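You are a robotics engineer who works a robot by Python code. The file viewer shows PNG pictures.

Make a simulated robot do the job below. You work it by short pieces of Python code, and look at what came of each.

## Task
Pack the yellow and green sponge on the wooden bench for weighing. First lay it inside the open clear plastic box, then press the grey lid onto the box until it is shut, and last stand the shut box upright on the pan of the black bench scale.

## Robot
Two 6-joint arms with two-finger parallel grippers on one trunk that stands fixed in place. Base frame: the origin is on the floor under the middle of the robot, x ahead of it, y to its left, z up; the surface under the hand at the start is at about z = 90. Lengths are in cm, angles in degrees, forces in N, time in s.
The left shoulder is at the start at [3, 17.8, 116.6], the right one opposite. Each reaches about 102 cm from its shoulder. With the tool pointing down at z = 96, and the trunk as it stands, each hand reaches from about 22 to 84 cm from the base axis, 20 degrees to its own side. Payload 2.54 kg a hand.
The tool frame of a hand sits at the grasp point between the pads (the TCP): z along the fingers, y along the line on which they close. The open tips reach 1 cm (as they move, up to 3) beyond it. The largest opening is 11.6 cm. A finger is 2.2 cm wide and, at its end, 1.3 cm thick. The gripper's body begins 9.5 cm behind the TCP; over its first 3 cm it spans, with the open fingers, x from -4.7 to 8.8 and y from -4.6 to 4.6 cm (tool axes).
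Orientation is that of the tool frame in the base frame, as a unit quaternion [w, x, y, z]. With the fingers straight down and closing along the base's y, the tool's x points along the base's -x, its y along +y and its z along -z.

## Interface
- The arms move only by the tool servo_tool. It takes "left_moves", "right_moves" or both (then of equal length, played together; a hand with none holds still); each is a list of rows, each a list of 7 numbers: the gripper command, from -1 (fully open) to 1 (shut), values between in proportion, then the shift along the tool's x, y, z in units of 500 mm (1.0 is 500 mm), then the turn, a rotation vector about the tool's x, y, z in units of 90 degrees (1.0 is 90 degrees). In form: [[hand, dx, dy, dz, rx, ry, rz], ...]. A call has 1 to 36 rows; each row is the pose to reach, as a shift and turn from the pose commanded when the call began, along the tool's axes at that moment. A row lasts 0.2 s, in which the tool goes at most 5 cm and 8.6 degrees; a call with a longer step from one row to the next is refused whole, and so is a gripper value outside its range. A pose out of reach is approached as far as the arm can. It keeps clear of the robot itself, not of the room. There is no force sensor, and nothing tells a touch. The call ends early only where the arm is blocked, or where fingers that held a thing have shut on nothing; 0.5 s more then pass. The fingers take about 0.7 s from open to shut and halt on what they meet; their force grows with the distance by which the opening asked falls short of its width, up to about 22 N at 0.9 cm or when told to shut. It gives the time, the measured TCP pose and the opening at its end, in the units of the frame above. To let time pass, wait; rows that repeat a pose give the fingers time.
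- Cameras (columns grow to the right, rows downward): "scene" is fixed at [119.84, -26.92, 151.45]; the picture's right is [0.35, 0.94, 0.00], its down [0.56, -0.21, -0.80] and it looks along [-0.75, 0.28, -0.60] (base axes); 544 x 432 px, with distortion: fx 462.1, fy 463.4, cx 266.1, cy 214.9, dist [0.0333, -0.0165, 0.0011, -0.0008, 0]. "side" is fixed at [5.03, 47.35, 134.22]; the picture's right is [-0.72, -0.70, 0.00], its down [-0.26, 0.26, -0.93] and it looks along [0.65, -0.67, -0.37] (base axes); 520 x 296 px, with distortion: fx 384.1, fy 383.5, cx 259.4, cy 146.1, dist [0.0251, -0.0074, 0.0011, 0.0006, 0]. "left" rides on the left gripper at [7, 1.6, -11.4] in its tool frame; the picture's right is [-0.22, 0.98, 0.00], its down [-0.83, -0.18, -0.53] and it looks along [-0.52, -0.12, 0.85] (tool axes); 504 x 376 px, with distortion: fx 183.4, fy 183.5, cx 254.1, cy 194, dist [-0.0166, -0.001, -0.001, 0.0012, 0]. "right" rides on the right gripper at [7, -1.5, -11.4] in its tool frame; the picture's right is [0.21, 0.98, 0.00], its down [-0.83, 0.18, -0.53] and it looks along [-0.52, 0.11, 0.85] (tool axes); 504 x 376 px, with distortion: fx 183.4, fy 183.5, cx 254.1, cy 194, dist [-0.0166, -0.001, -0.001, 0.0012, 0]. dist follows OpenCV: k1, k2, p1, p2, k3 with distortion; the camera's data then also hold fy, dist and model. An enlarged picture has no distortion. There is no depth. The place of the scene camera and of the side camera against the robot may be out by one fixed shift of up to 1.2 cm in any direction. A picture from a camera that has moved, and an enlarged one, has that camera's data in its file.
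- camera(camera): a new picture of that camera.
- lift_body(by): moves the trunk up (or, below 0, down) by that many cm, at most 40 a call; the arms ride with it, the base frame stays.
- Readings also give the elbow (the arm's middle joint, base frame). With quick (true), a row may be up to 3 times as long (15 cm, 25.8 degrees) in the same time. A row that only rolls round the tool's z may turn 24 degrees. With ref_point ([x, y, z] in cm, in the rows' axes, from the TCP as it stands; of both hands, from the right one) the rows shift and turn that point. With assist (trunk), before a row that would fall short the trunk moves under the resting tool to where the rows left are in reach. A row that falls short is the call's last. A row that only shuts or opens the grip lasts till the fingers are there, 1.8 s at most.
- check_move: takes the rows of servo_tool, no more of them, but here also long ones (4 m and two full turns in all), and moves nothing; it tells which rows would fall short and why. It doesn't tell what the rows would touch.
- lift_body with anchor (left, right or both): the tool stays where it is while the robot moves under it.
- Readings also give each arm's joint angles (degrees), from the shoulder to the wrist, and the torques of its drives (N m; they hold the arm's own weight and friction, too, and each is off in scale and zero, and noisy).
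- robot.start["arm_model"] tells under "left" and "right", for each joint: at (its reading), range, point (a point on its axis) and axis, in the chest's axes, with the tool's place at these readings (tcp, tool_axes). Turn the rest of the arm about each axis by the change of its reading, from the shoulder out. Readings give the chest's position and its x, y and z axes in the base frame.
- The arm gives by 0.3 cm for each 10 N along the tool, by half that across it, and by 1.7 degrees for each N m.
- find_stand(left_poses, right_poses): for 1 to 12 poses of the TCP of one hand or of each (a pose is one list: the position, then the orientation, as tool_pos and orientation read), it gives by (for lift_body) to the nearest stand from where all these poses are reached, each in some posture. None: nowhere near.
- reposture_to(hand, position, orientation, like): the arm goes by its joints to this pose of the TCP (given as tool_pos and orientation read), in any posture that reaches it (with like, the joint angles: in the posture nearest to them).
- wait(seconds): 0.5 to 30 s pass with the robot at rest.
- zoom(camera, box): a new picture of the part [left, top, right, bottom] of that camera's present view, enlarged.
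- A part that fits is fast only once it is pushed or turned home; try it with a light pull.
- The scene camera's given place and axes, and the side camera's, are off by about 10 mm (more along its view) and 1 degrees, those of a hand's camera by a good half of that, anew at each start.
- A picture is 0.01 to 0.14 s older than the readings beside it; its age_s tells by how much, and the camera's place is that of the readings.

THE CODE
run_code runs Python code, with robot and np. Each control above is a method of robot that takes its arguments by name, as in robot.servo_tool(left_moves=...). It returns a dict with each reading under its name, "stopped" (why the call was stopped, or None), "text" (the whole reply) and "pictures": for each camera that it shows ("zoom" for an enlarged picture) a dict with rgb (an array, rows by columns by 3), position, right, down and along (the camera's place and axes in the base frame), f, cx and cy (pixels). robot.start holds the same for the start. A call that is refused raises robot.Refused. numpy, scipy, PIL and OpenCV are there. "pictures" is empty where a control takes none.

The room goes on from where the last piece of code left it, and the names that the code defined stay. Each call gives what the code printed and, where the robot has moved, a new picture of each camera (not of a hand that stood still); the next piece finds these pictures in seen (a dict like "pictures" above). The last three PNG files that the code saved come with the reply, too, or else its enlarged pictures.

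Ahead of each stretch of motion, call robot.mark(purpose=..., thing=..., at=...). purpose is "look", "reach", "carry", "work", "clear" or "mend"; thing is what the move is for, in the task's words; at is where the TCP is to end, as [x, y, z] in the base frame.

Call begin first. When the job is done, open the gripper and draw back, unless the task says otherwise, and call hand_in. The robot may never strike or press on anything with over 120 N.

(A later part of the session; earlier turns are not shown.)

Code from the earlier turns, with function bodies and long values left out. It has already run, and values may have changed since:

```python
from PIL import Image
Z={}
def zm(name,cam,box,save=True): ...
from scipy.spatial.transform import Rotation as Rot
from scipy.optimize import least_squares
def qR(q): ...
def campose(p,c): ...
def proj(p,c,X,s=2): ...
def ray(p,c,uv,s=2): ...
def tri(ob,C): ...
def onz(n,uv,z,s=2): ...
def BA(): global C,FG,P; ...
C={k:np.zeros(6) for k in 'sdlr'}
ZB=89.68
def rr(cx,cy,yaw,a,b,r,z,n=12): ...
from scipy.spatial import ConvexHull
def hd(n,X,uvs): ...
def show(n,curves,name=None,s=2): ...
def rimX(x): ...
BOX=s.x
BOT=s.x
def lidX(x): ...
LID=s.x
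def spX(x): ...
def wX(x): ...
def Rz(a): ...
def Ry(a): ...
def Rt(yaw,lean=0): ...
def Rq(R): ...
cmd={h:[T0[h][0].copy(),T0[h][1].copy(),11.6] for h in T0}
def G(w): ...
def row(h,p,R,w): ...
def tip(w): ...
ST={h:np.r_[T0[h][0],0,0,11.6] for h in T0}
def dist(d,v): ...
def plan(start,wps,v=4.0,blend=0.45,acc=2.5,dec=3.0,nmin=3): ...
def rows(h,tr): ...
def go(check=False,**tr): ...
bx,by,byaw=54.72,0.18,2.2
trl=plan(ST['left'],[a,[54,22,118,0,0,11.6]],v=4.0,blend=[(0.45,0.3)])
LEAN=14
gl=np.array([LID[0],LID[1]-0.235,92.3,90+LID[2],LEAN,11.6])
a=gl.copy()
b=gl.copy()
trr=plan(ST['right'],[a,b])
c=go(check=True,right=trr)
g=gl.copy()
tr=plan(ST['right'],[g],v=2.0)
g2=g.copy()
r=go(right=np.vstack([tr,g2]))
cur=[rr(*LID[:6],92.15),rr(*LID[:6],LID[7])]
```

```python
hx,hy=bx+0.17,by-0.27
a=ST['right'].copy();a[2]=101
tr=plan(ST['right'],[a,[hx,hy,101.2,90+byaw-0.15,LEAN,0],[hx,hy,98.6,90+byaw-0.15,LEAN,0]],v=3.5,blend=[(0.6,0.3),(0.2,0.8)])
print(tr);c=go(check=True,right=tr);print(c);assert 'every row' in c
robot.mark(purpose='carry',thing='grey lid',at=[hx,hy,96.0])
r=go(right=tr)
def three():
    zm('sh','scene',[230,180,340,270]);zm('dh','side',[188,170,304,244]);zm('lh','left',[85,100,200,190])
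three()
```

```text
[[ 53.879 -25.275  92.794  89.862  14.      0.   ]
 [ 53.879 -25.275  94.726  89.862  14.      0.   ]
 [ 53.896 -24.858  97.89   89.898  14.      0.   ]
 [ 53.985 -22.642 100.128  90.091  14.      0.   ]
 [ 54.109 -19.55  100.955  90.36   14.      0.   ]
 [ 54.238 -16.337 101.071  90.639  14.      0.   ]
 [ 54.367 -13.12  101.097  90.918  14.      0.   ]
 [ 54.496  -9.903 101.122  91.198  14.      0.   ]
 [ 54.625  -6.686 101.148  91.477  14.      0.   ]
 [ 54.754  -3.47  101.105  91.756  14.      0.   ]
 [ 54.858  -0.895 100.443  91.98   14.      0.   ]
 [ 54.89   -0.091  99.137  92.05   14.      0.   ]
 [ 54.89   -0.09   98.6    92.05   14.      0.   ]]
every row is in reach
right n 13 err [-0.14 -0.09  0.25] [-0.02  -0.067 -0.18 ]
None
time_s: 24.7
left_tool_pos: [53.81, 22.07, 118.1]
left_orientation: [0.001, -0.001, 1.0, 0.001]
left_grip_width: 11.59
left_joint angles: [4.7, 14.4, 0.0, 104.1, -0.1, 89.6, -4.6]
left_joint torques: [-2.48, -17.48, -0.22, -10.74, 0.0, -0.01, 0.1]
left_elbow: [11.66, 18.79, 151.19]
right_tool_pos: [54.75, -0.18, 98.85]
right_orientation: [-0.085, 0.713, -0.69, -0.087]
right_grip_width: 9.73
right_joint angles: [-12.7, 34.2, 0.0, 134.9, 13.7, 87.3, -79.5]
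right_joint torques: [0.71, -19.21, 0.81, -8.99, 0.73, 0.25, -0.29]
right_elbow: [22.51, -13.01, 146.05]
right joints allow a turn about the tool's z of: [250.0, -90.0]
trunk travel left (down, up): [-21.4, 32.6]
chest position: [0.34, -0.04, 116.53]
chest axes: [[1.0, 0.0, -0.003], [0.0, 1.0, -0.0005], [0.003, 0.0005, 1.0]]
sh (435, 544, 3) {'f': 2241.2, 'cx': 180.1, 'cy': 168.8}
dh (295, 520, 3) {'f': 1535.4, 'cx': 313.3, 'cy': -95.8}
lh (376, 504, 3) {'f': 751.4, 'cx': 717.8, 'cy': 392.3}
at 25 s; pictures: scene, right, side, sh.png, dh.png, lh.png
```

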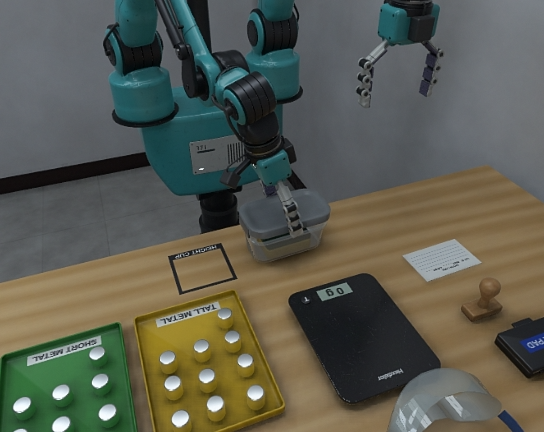

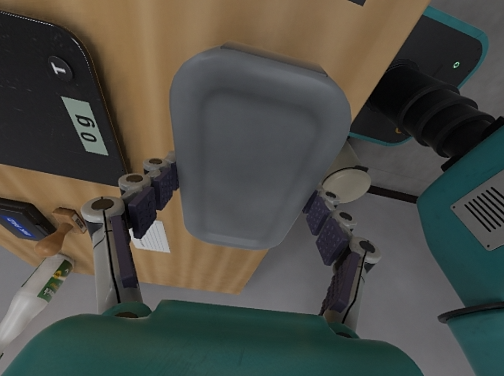

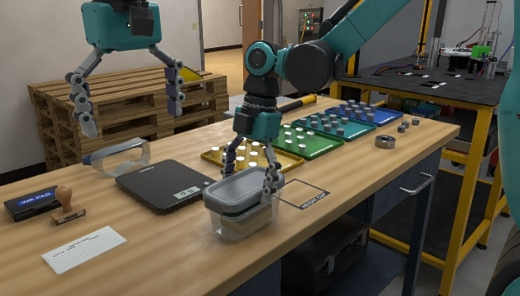

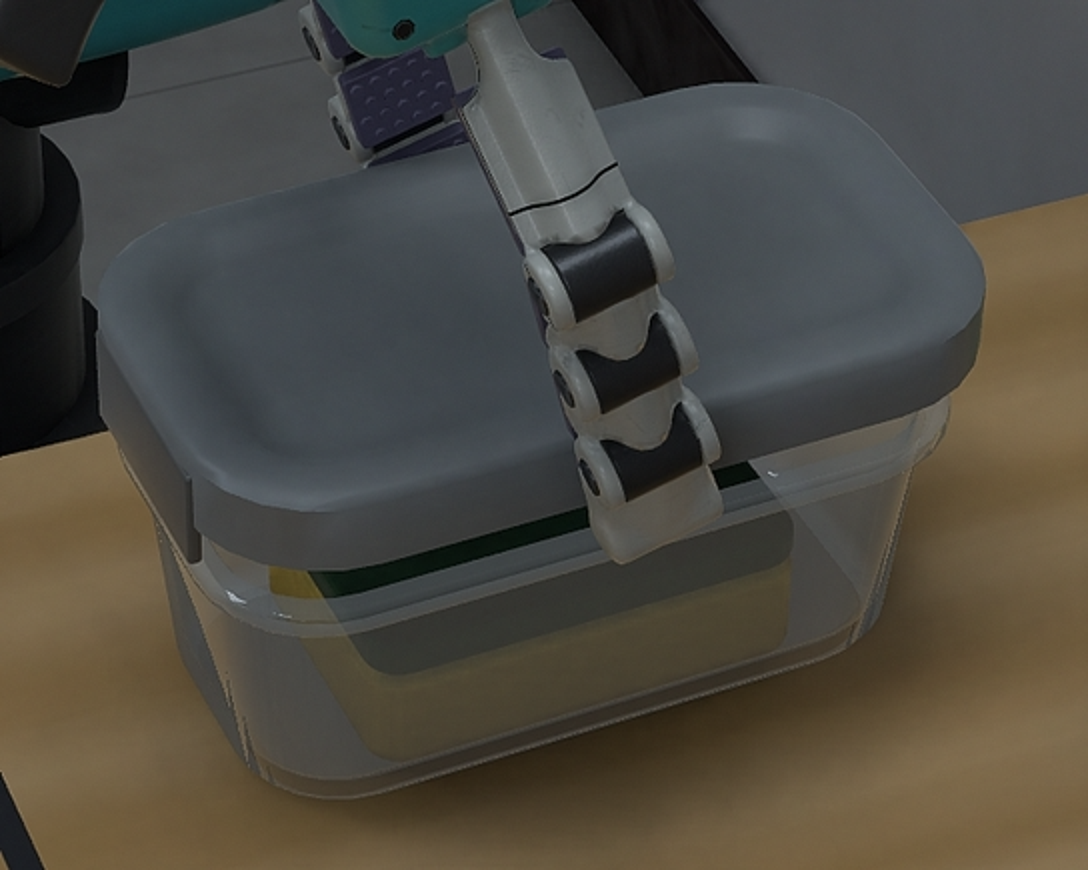

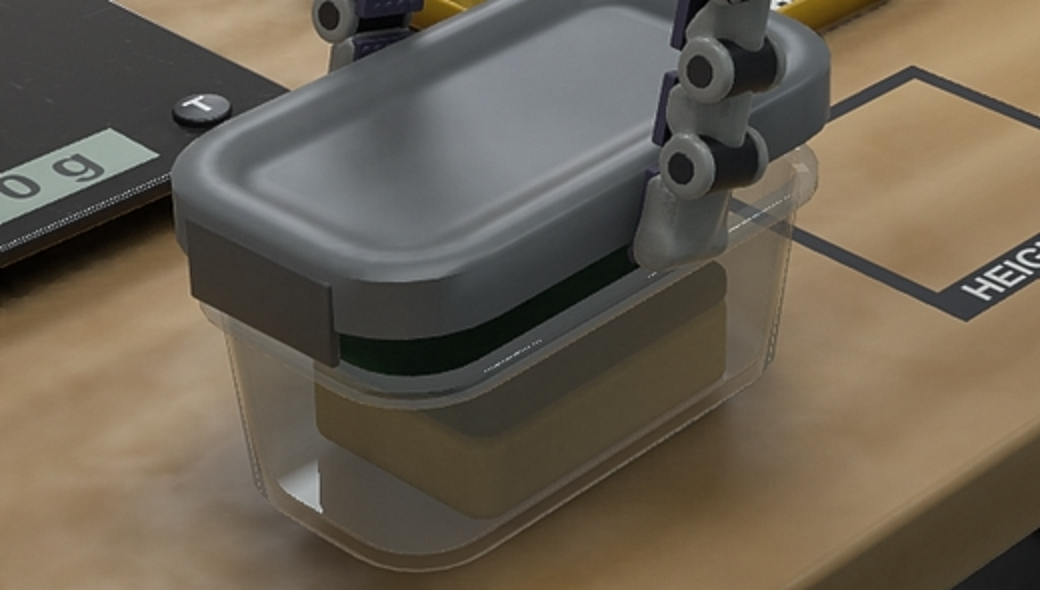

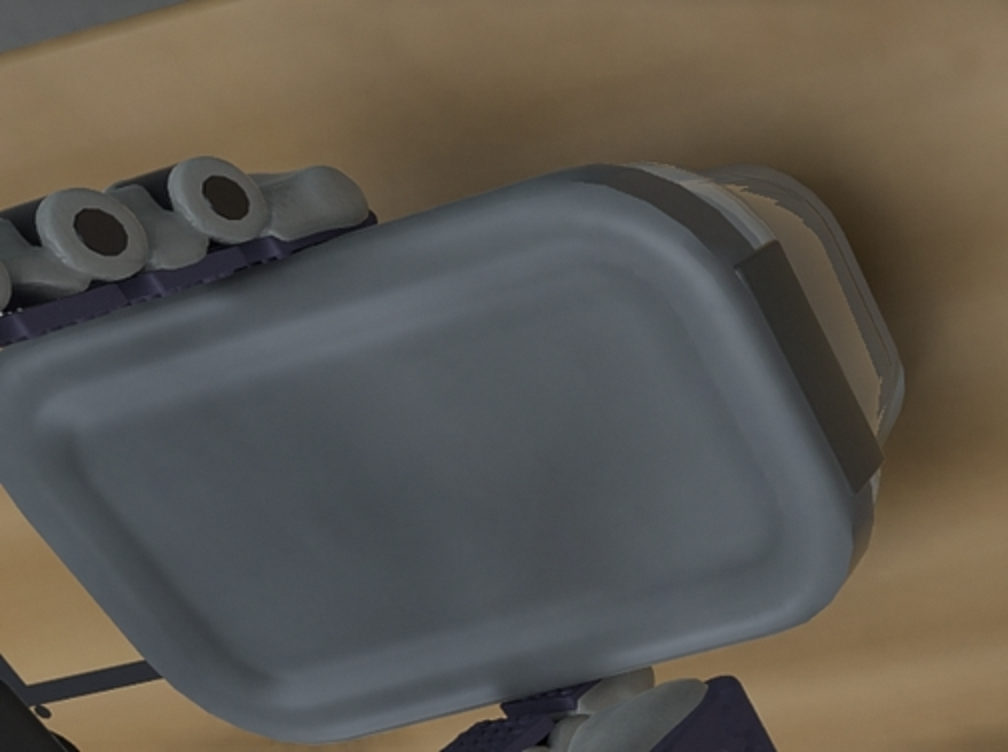

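```python
ob={'sh':[(250,199),(350,173),(640,99),(730,83),(800,92),(860,122),(920,182),(975,252),(985,290),(975,355),(940,397),(800,447),(500,531),(390,563),(320,571),(250,560),(100,300),(115,258),(165,224)],
'dh':[(280,96),(450,20),(215,127),(172,180),(176,235),(420,341),(470,330),(560,283),(829,60),(829,110),(800,148),(800,22)],
'lh':[(450,205),(560,171),(610,164),(60,550),(150,660),(230,722),(310,744),(420,720),(700,650),(800,622),(850,570),(873,520)]}
L0=lidX(np.r_[0,0,0,LID[3:6],0,LID[7]-LID[6]])
def lp(x,X=L0): return X@Rot.from_rotvec(x[3:6],degrees=True).as_matrix().T+x[:3]
s=least_squares(lambda x:np.concatenate([hd(n,lp(x),u) for n,u in ob.items()]),[bx,by,99,0,0,2],loss='soft_l1');print(s.x,np.round(s.fun,1))
s2=least_squares(lambda x:np.concatenate([hd(n,lp(x),u) for n,u in ob.items() if n!='lh']),[bx,by,99,0,0,2],loss='soft_l1');print(s2.x)
ta=tri(dict(dh=(192,295),lh=(886,458)),C);tb=tri(dict(dh=(335,368),lh=(778,240)),C);print(ta,tb,(ta+tb)/2)
print(onz('sh',(190,562),96.3),onz('sh',(101,415),96.3))
print(BOX)
```

```text
[54.892  0.236 98.951 -0.564  1.02   2.366] [ 1.7  2.5  3.2  1.6  0.5 -0.1  3.7  0.   1.5 -0.6 -1.9  2.4  1.8  2.7 -0.5 -0.9 -4.  -1.4 -0.1 -1.2 -5.  -1.2 -1.3 -0.3  5.7  5.4  6.3  0.6  1.5
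  8.7 -2.8 -2.1 -2.1 -2.7 -0.1  1.6  1.5  2.3  0.7  2.2  1.4 -2.  -1.8]
[54.787  0.308 98.876 -0.524  1.283  2.571]
[57.047  8.701 96.002] [52.13   8.451 96.041] [54.589  8.576 96.022]
[57.584 -8.123 96.3  ] [52.658 -8.298 96.3  ]
[54.734  0.168  2.269  4.519  8.106  2.598 95.649]
at 25 s; pictures: none, as the robot has not moved
```

```python
zm('r8','right',[60,0,450,310],save=False)
zm('dh2','side',[186,155,306,245],save=False);zm('lh2','left',[65,95,200,196],save=False)
from scipy.ndimage import map_coordinates,gaussian_filter
def edges(n,X,rng=9,step=14):
    im=gaussian_filter(Z[n]['rgb'].astype(float),(0.6,0.6,0))
    U=proj(Z[n],C[n[0]],X);h=ConvexHull(U);V=U[h.vertices];V=np.vstack([V,V[0]])
    S=np.r_[0,np.cumsum(np.linalg.norm(np.diff(V,axis=0),axis=1))];out=[]
    f=lambda s:np.array([np.interp(s%S[-1],S,V[:,0]),np.interp(s%S[-1],S,V[:,1])])
    for s_ in np.arange(0,S[-1],step):
        p=f(s_);t=f(s_+3)-f(s_-3);t/=np.linalg.norm(t);nn=np.array([t[1],-t[0]])
        k=np.arange(-rng,rng+.1,0.5);Q=(p+k[:,None]*nn+0.5)/2-0.5
        if Q.min()<1 or Q[:,0].max()>im.shape[1]-2 or Q[:,1].max()>im.shape[0]-2: continue
        v=np.array([map_coordinates(im[...,c],[Q[:,1],Q[:,0]],order=1) for c in range(3)]).T
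        g=np.linalg.norm(v[4:]-v[:-4],axis=1);i=g.argmax()
        if g[i]>7 and 0<i<len(g)-1: out.append(p+k[i+2]*nn)
    return np.array(out)
def fitlid(ns,x0):
    x=np.array(x0,float)
    for it in range(3):
        E={n:edges(n,lp(x),rng=[12,8,6][it]) for n in ns}
        s=least_squares(lambda x:np.concatenate([hd(n,lp(x),u) for n,u in E.items()]),x,loss='cauchy',f_scale=1.5);x=s.x
    print(ns,x,'med',np.median(np.abs(s.fun)),len(s.fun));return x
fitlid(['r1','d2','s5','l3'],[LID[0],LID[1],LID[6],0,0,0])
fitlid(['d2','s2'],[LID[0],LID[1],LID[6],0,0,0])
xg=fitlid(['r7','sl','dl'],[53.72,-25,LID[6],0,0,0])
fitlid(['sl','dl'],[53.72,-25,LID[6],0,0,0])
x0=[54.7,0.2,98.9,0,0,2.2]
xh=fitlid(['r8','sh','dh2','lh2'],x0);fitlid(['sh','dh2'],x0);fitlid(['sh','dh2','lh2'],x0);fitlid(['r8','sh','dh2'],x0)
a=Z['r7']['rgb'].astype(float);b=Z['r8']['rgb'].astype(float)
Image.fromarray(np.clip(128+3*(a-b),0,255).astype(np.uint8)).resize((1008,752)).save('diff.png')
cur=[lp(xh,rr(0,0,0,*LID[3:6],-0.25)),lp(xh,rr(0,0,0,*LID[3:6],LID[7]-LID[6])),rr(*BOX[:6],95.35)]
show('lh2',cur);show('dh2',cur)
```

```text
r8 (376, 504, 3) {'f': 213.5, 'cx': 252.1, 'cy': 236.3}
dh2 (295, 520, 3) {'f': 1261.1, 'cx': 303.9, 'cy': -29.1}
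lh2 (376, 504, 3) {'f': 658.2, 'cx': 698.6, 'cy': 366.1}
['r1', 'd2', 's5', 'l3'] [ 53.87  -25.033  92.391  -0.153  -0.155  -0.   ] med 0.96816539828842 387
['d2', 's2'] [ 53.836 -25.013  92.379  -0.165   0.498  -0.016] med 0.9926694375410534 215
['r7', 'sl', 'dl'] [ 53.725 -24.968  92.446  -0.285   1.417   0.295] med 1.3559270329981246 279
['sl', 'dl'] [ 53.705 -24.98   92.434  -0.168   1.583   0.155] med 0.9912568795567154 198
['r8', 'sh', 'dh2', 'lh2'] [54.869  0.212 98.957  0.02   1.742  1.623] med 1.3961742410331226 357
['sh', 'dh2'] [54.808  0.303 98.902 -0.332  1.547  2.059] med 1.005109293964324 201
['sh', 'dh2', 'lh2'] [54.942  0.232 99.023 -0.669  1.698  2.429] med 1.023725197153837 297
['r8', 'sh', 'dh2'] [54.789  0.325 98.895 -0.354  1.658  2.033] med 1.097110385350561 291
at 25 s; pictures: diff.png, o_lh2.png, o_dh2.png
```

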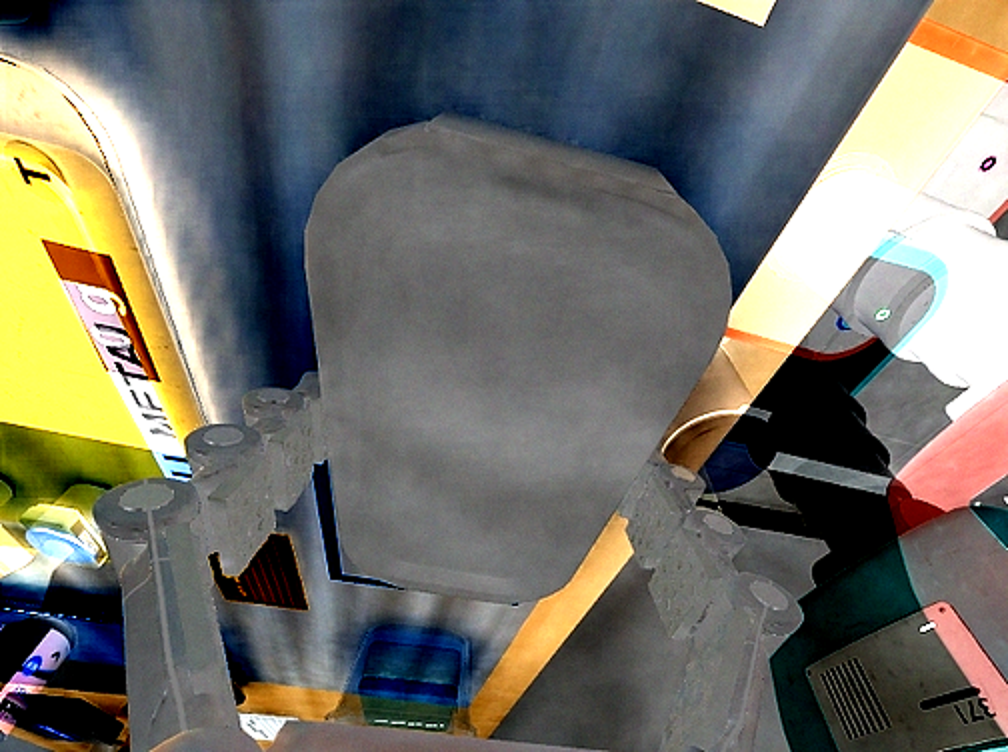

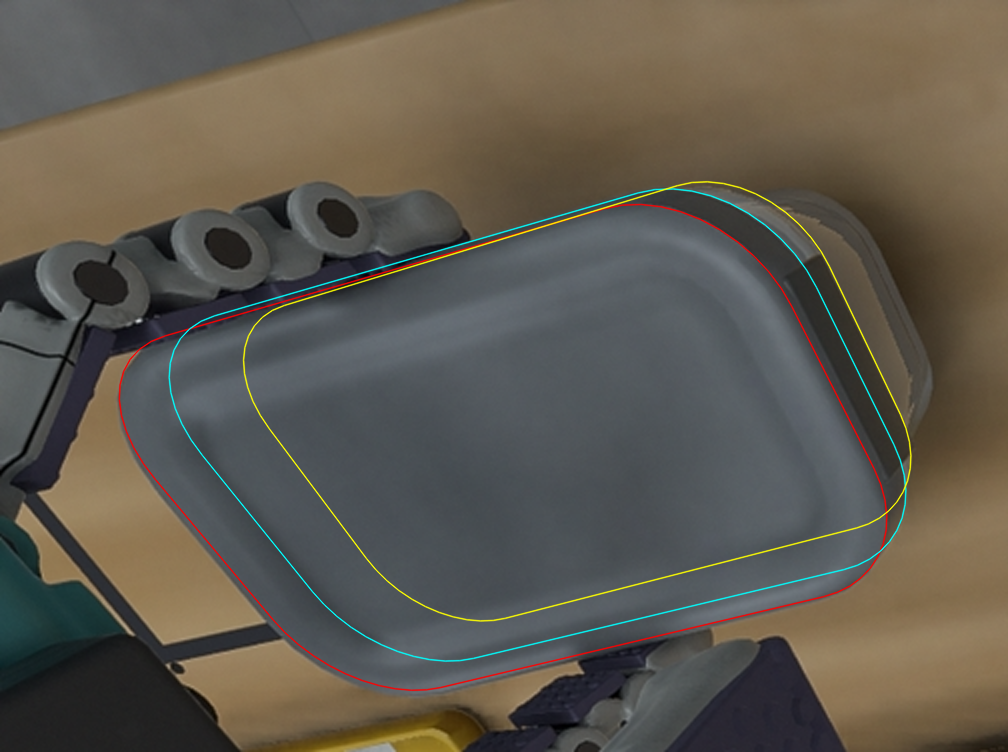

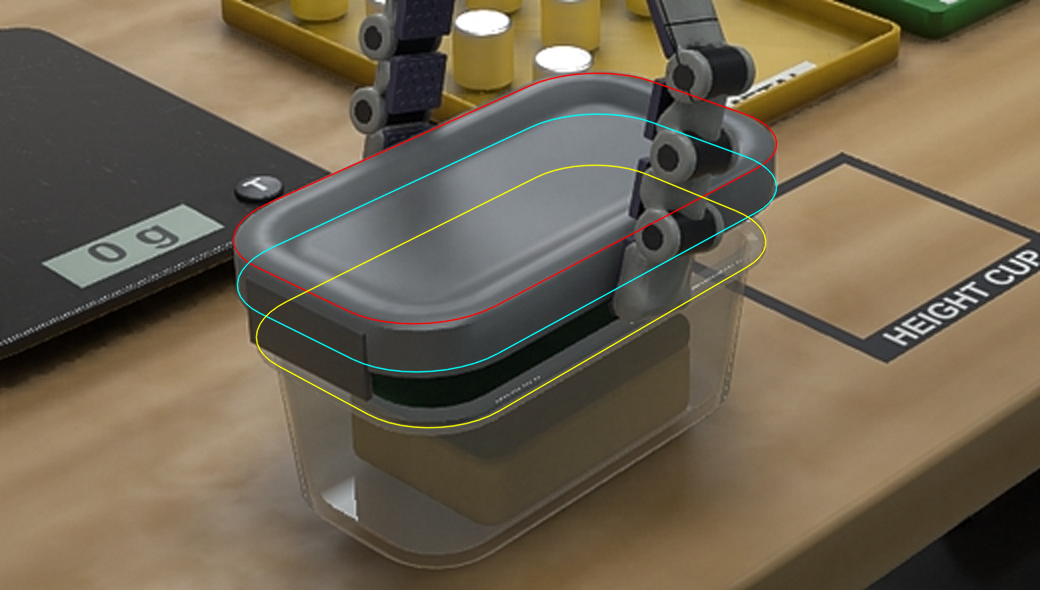

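```python
RC={'left':np.eye(3),'right':np.eye(3)}
Rn=Rt(*ST['right'][3:5]);RC['right']=Rn.T@Rot.from_rotvec([0.25,-1.2,0],degrees=True).as_matrix()@Rn
def rows(h,tr): return [[float(a) for a in row(h,q[:3],Rt(q[3],q[4])@RC[h],q[5])] for q in tr]
def go(check=False,**tr):
    n=max(len(t) for t in tr.values())
    tr={h:np.vstack([t]+[t[-1]]*(n-len(t))) for h,t in tr.items()}
    a={h+'_moves':rows(h,t) for h,t in tr.items()}
    if check: return robot.check_move(**a)['text']
    r=robot.servo_tool(**a)
    for h,t in tr.items():
        ST[h]=t[-1].copy();cmd[h]=[t[-1][:3].copy(),Rt(*t[-1][3:5])@RC[h],t[-1][5]]
        print(h,'n',n,'err',np.array(r[h+'_tool_pos'])-cmd[h][0],Rot.from_matrix(qR(r[h+'_orientation'])@cmd[h][1].T).as_rotvec(degrees=True))
    print(r['stopped']);print(r['text'])
    return r
g=ST['right'].copy();g[0]-=0.07;g[1]-=0.09;g[3]+=0.12
a=g.copy();a[2]=98.0;g[2]=95.9
tr=plan(ST['right'],[a,g],v=0.8);print(tr)
r=go(right=tr)
def look(x0):
    zm('sh','scene',[230,180,340,270],save=False);zm('dh2','side',[186,165,306,245],save=False);zm('r9','right',[60,0,450,310],save=False)
    x=fitlid(['sh','dh2'],x0)
    cur=[lp(x,rr(0,0,0,*LID[3:6],-0.25)),rr(*BOT,ZB)]
    show('sh',cur);show('dh2',cur)
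    Image.fromarray(np.clip(128+3*(Z['r9']['rgb'].astype(float)-Z['r8']['rgb']),0,255).astype(np.uint8)).save('diff.png')
    return x
x=look([54.73,0.18,r['right_tool_pos'][2]+0.1,0,0,2.2])
```

```text
[[54.876 -0.109 98.476 92.075 14.     0.   ]
 [54.838 -0.156 98.104 92.139 14.     0.   ]
 [54.822 -0.178 97.474 92.167 14.     0.   ]
 [54.82  -0.18  96.845 92.17  14.     0.   ]
 [54.82  -0.18  96.32  92.17  14.     0.   ]
 [54.82  -0.18  96.005 92.17  14.     0.   ]
 [54.82  -0.18  95.9   92.17  14.     0.   ]]
right n 7 err [-0.18 -0.02  0.58] [-0.076 -0.672 -0.198]
None
time_s: 26.5
left_tool_pos: [53.76, 22.07, 118.06]
left_orientation: [0.001, -0.001, 1.0, 0.001]
left_grip_width: 11.59
left_joint angles: [4.7, 14.6, 0.0, 104.2, -0.1, 89.7, -4.6]
left_joint torques: [-2.43, -17.19, -0.19, -10.72, 0.02, -0.02, 0.11]
left_elbow: [11.85, 18.55, 150.78]
right_tool_pos: [54.64, -0.2, 96.48]
right_orientation: [-0.097, 0.715, -0.688, -0.077]
right_grip_width: 9.76
right_joint angles: [-12.8, 36.2, 0.0, 139.2, 13.6, 85.5, -79.9]
right_joint torques: [1.38, -14.97, 0.27, -5.45, -0.43, 0.48, -0.2]
right_elbow: [23.37, -13.25, 145.09]
right joints allow a turn about the tool's z of: [250.0, -90.0]
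trunk travel left (down, up): [-21.4, 32.6]
chest position: [0.2, 0.08, 116.51]
chest axes: [[1.0, 0.0, -0.0017], [0.0, 1.0, -0.0007], [0.0017, 0.0007, 1.0]]
sh (435, 544, 3) {'f': 2241.2, 'cx': 180.1, 'cy': 168.8}
dh2 (295, 520, 3) {'f': 1418.8, 'cx': 309.4, 'cy': -69.8}
r9 (376, 504, 3) {'f': 213.5, 'cx': 252.1, 'cy': 236.3}
['sh', 'dh2'] [54.754  0.089 96.802  0.051  0.994  0.784] med 1.1013505663759702 100
at 26 s; pictures: scene, right, side, o_sh.png, o_dh2.png, diff.png
```

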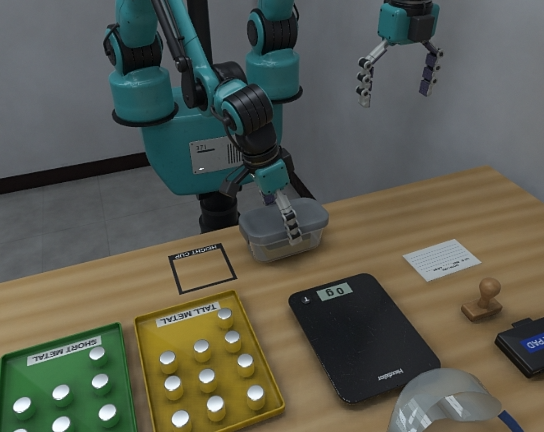

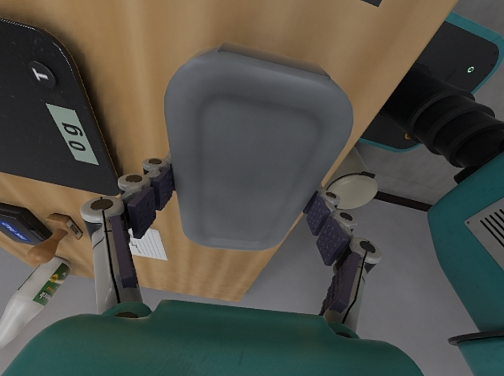

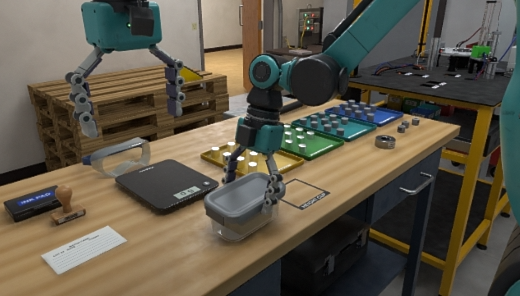

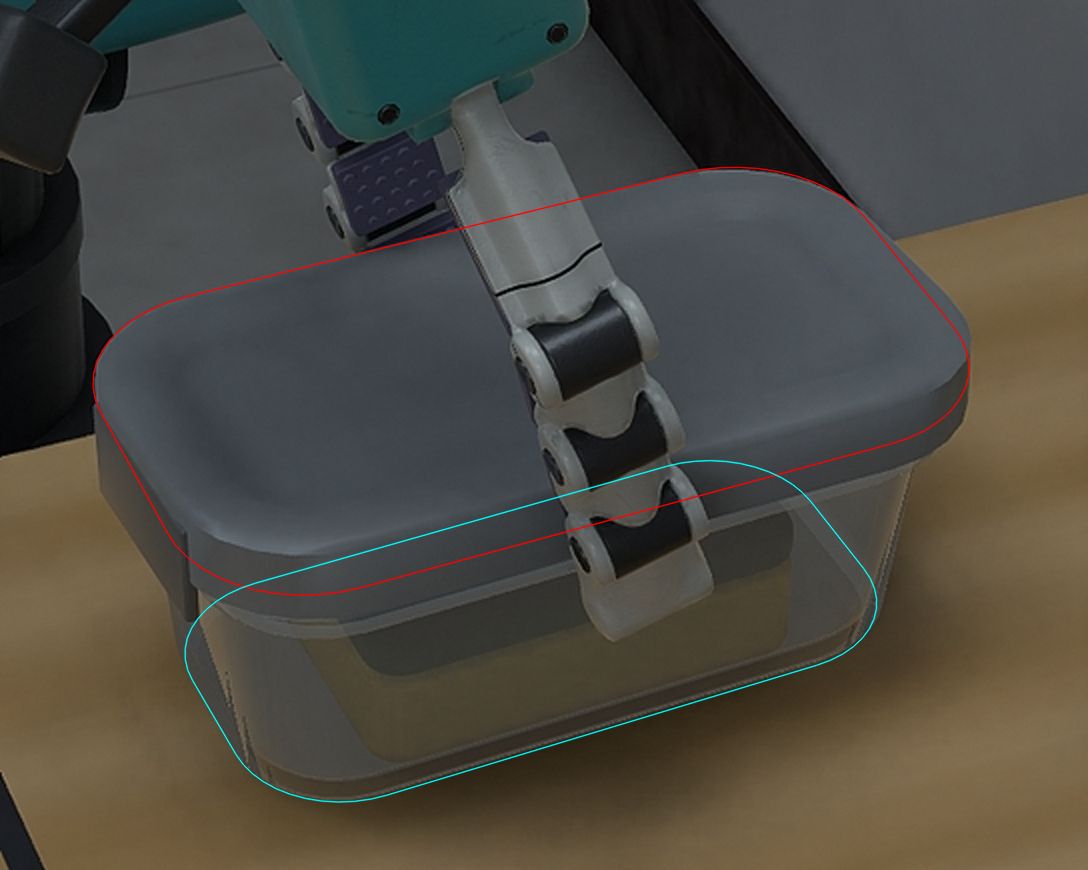

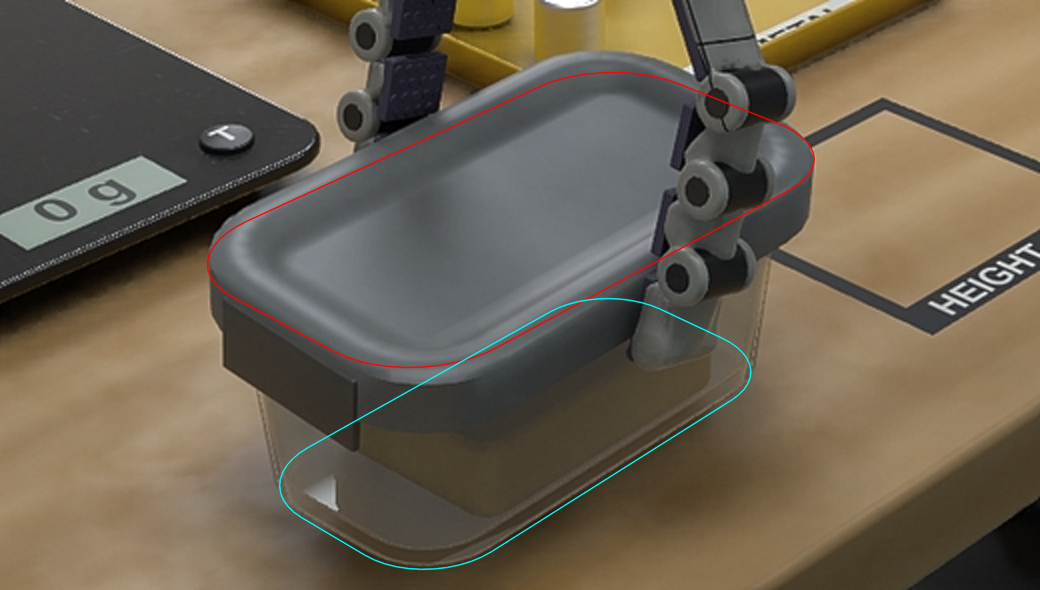

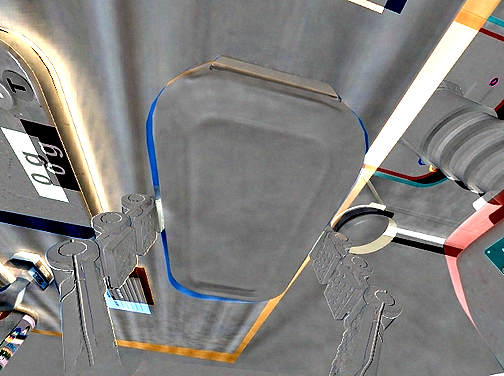

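```python
x=fitlid(['sh','dh2'],[54.55,0.15,96.9,0,-5,2.2])
x=fitlid(['sh','dh2'],x)
x2=fitlid(['sh','dh2','r9'],x)
zm('lh2','left',[85,100,205,190],save=False)
x3=fitlid(['sh','dh2','r9','lh2'],x)
print('skirt bottom centre',lp(x,np.array([[0,0,-1.75],[4.83,0,-1.75],[-4.83,0,-1.75]])))
cur=[lp(x,rr(0,0,0,*LID[3:6],-0.25)),lp(x,rr(0,0,0,*LID[3:6],-1.75)),rr(*BOX[:6],95.35)]
show('sh',cur);show('dh2',cur);show('lh2',cur)
```

```text
['sh', 'dh2'] [54.589  0.175 97.098 -0.65  -4.136  2.355] med 0.8966449999333008 177
['sh', 'dh2'] [54.585  0.182 97.097 -0.689 -4.117  2.376] med 0.903131096508389 176
['sh', 'dh2', 'r9'] [54.507  0.238 97.042 -0.944 -4.642  2.14 ] med 1.093601483715588 265
lh2 (376, 504, 3) {'f': 745.7, 'cx': 703.9, 'cy': 390.8}
['sh', 'dh2', 'r9', 'lh2'] [54.541  0.227 97.058 -0.778 -4.759  1.784] med 1.377614197324334 361
skirt bottom centre [[54.711  0.163 95.351]
 [59.525  0.366 95.697]
 [49.898 -0.039 95.006]]
at 26 s; pictures: o_sh.png, o_dh2.png, o_lh2.png
```

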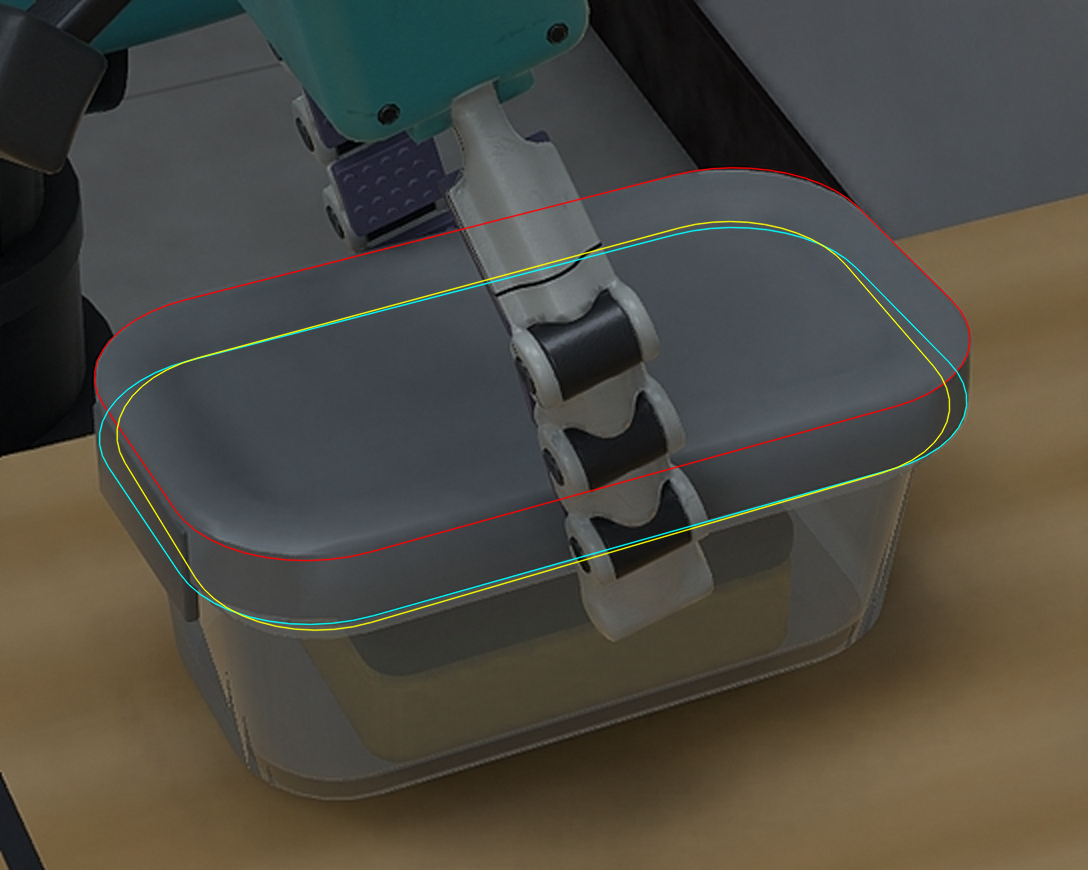

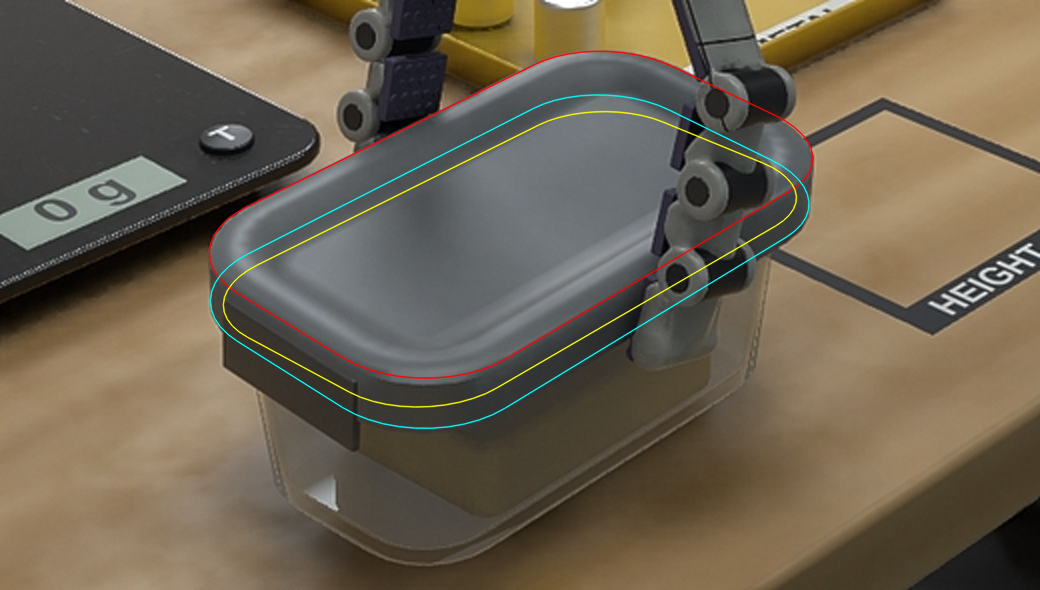

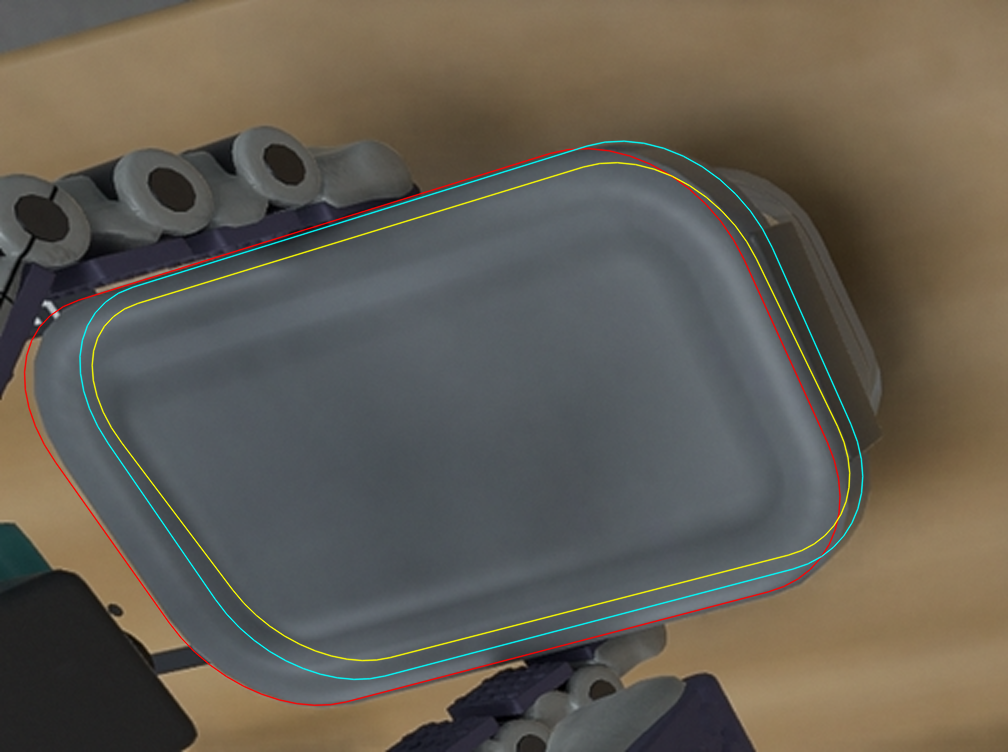

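```python
def bright(n,g=1.8):
    a=np.clip(Z[n]['rgb'].astype(float)*g,0,255).astype(np.uint8);Image.fromarray(a).resize((a.shape[1]*2,a.shape[0]*2),Image.BICUBIC).save(n+'.png')
zm('sa','scene',[236,215,296,263],save=False);bright('sa')
zm('sc','scene',[280,200,340,248],save=False);bright('sc')
zm('la','left',[140,110,200,170],save=False);bright('la',1.5)
```

```text
sa (435, 544, 3) {'f': 4190.8, 'cx': 272.6, 'cy': -0.0}
sc (435, 544, 3) {'f': 4190.8, 'cx': -126.1, 'cy': 135.3}
la (376, 504, 3) {'f': 1137.6, 'cx': 778.4, 'cy': 525.5}
at 26 s; pictures: sa.png, sc.png, la.png
```

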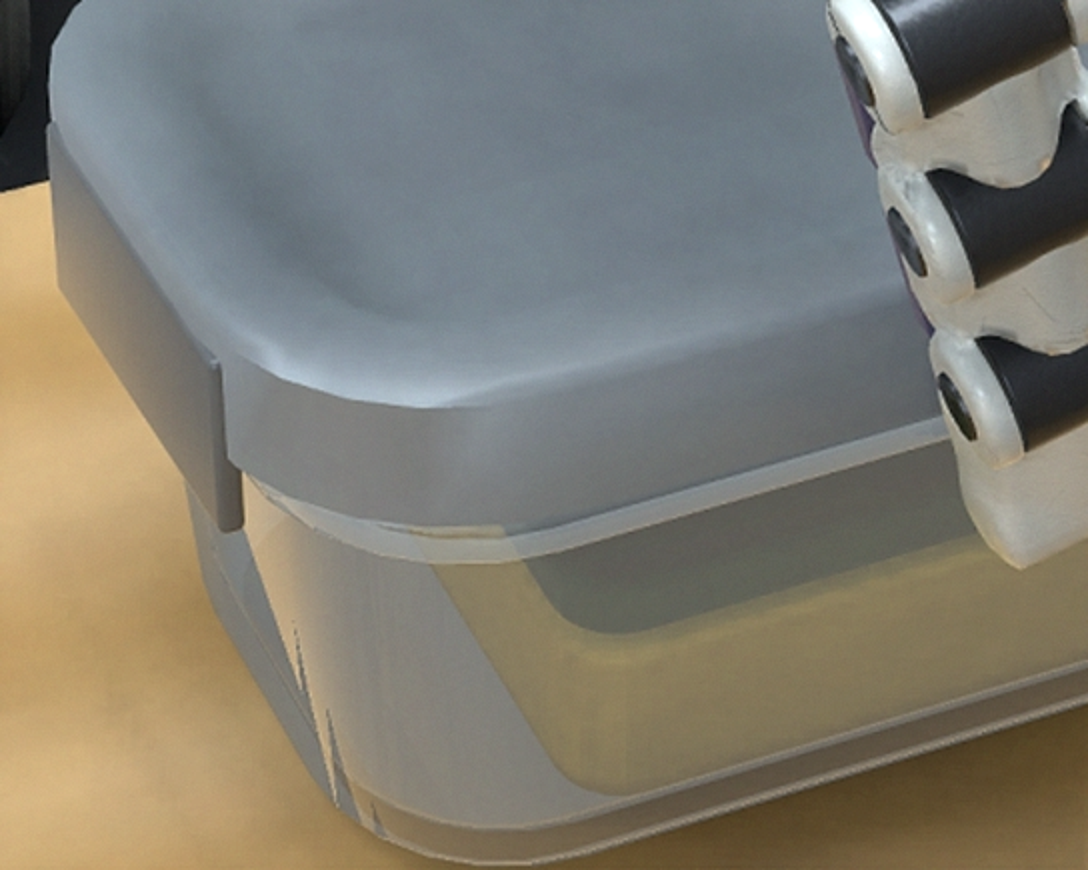

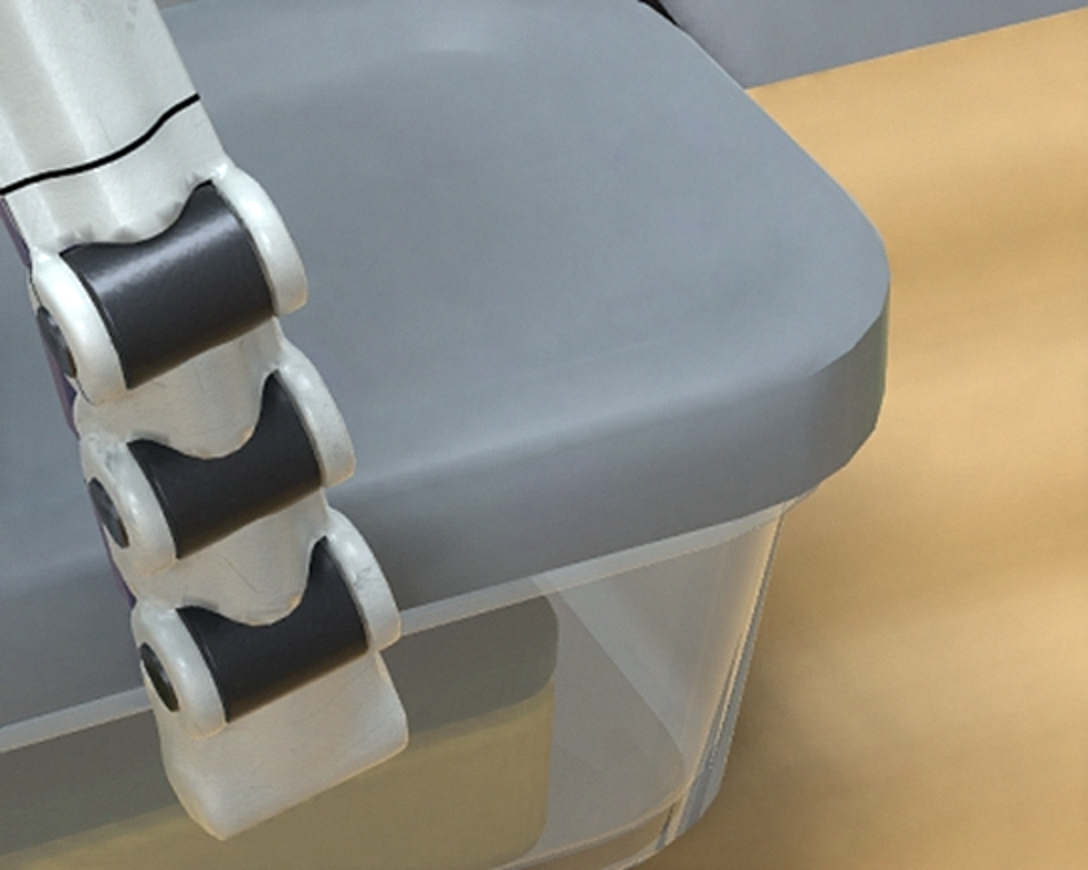

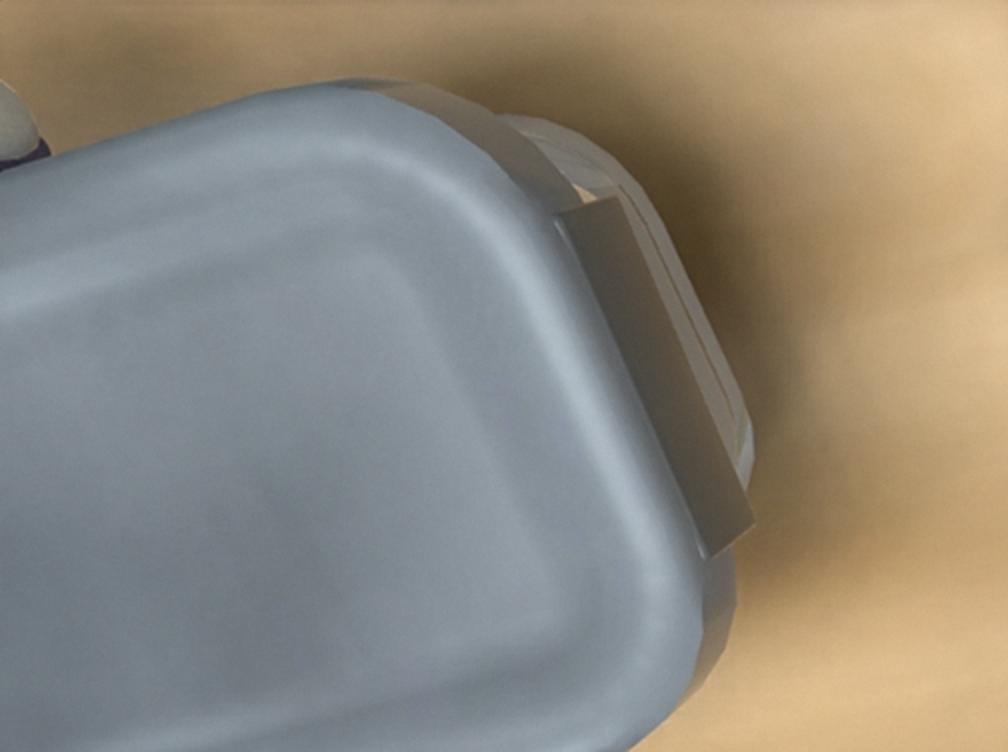

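```python
def goR(h,L,check=False):
    a={h+'_moves':[[float(v) for v in row(h,p,R,w)] for p,R,w in L]}
    if check: return robot.check_move(**a)['text']
    r=robot.servo_tool(**a);p,R,w=L[-1]
    cmd[h]=[np.array(p,float),R,w];ST[h][:3]=p;ST[h][5]=w;RC[h]=Rt(*ST[h][3:5]).T@R
    print(h,'err',np.array(r[h+'_tool_pos'])-cmd[h][0],Rot.from_matrix(qR(r[h+'_orientation'])@R.T).as_rotvec(degrees=True))
    print(r['stopped']);print('\n'.join(l for l in r['text'].split('\n') if not l.startswith('left')))
    return r
p0,Rc,_=cmd['right'];print(p0)
def Rb(v): return Rot.from_rotvec(v,degrees=True).as_matrix()
dv=np.array([0.3,3.85,0])
L=[([p0[0]+dx,p0[1],z],Rb(dv*k)@Rc,0) for dx,z,k in [(0.02,96.35,0),(0.1,96.42,0),(0.18,96.38,0.1),(0.24,96.22,0.4),(0.29,96.0,0.7),(0.33,95.75,0.95),(0.34,95.45,1),(0.34,95.2,1),(0.34,95.05,1)]]
robot.mark(purpose='mend',thing='grey lid',at=[float(v) for v in L[-1][0]])
r=goR('right',L)
x=look([54.9,0.18,r['right_tool_pos'][2]+0.6,0,0,2.2])
```

```text
[54.82 -0.18 95.9 ]
right err [-0.12 -0.01  0.76] [0.524 0.179 0.218]
None
time_s: 28.4
right_tool_pos: [55.04, -0.19, 95.81]
right_orientation: [-0.074, 0.713, -0.688, -0.112]
right_grip_width: 9.72
right_joint angles: [-11.9, 39.7, 0.0, 137.8, 15.3, 90.2, -80.1]
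right_joint torques: [2.0, -15.97, 0.17, -5.83, -0.97, -0.67, -0.22]
right_elbow: [25.21, -13.27, 143.85]
right joints allow a turn about the tool's z of: [250.0, -90.0]
trunk travel left (down, up): [-21.4, 32.6]
chest position: [0.17, 0.07, 116.52]
chest axes: [[1.0, 0.0, -0.0015], [0.0, 1.0, -0.0006], [0.0015, 0.0006, 1.0]]
sh (435, 544, 3) {'f': 2241.2, 'cx': 180.1, 'cy': 168.8}
dh2 (295, 520, 3) {'f': 1418.8, 'cx': 309.4, 'cy': -69.8}
r9 (376, 504, 3) {'f': 213.5, 'cx': 252.1, 'cy': 236.3}
['sh', 'dh2'] [55.032  0.164 96.47  -0.175  0.291  2.392] med 0.9776877989491908 162
at 28 s; pictures: scene, right, side, o_sh.png, o_dh2.png, diff.png
```

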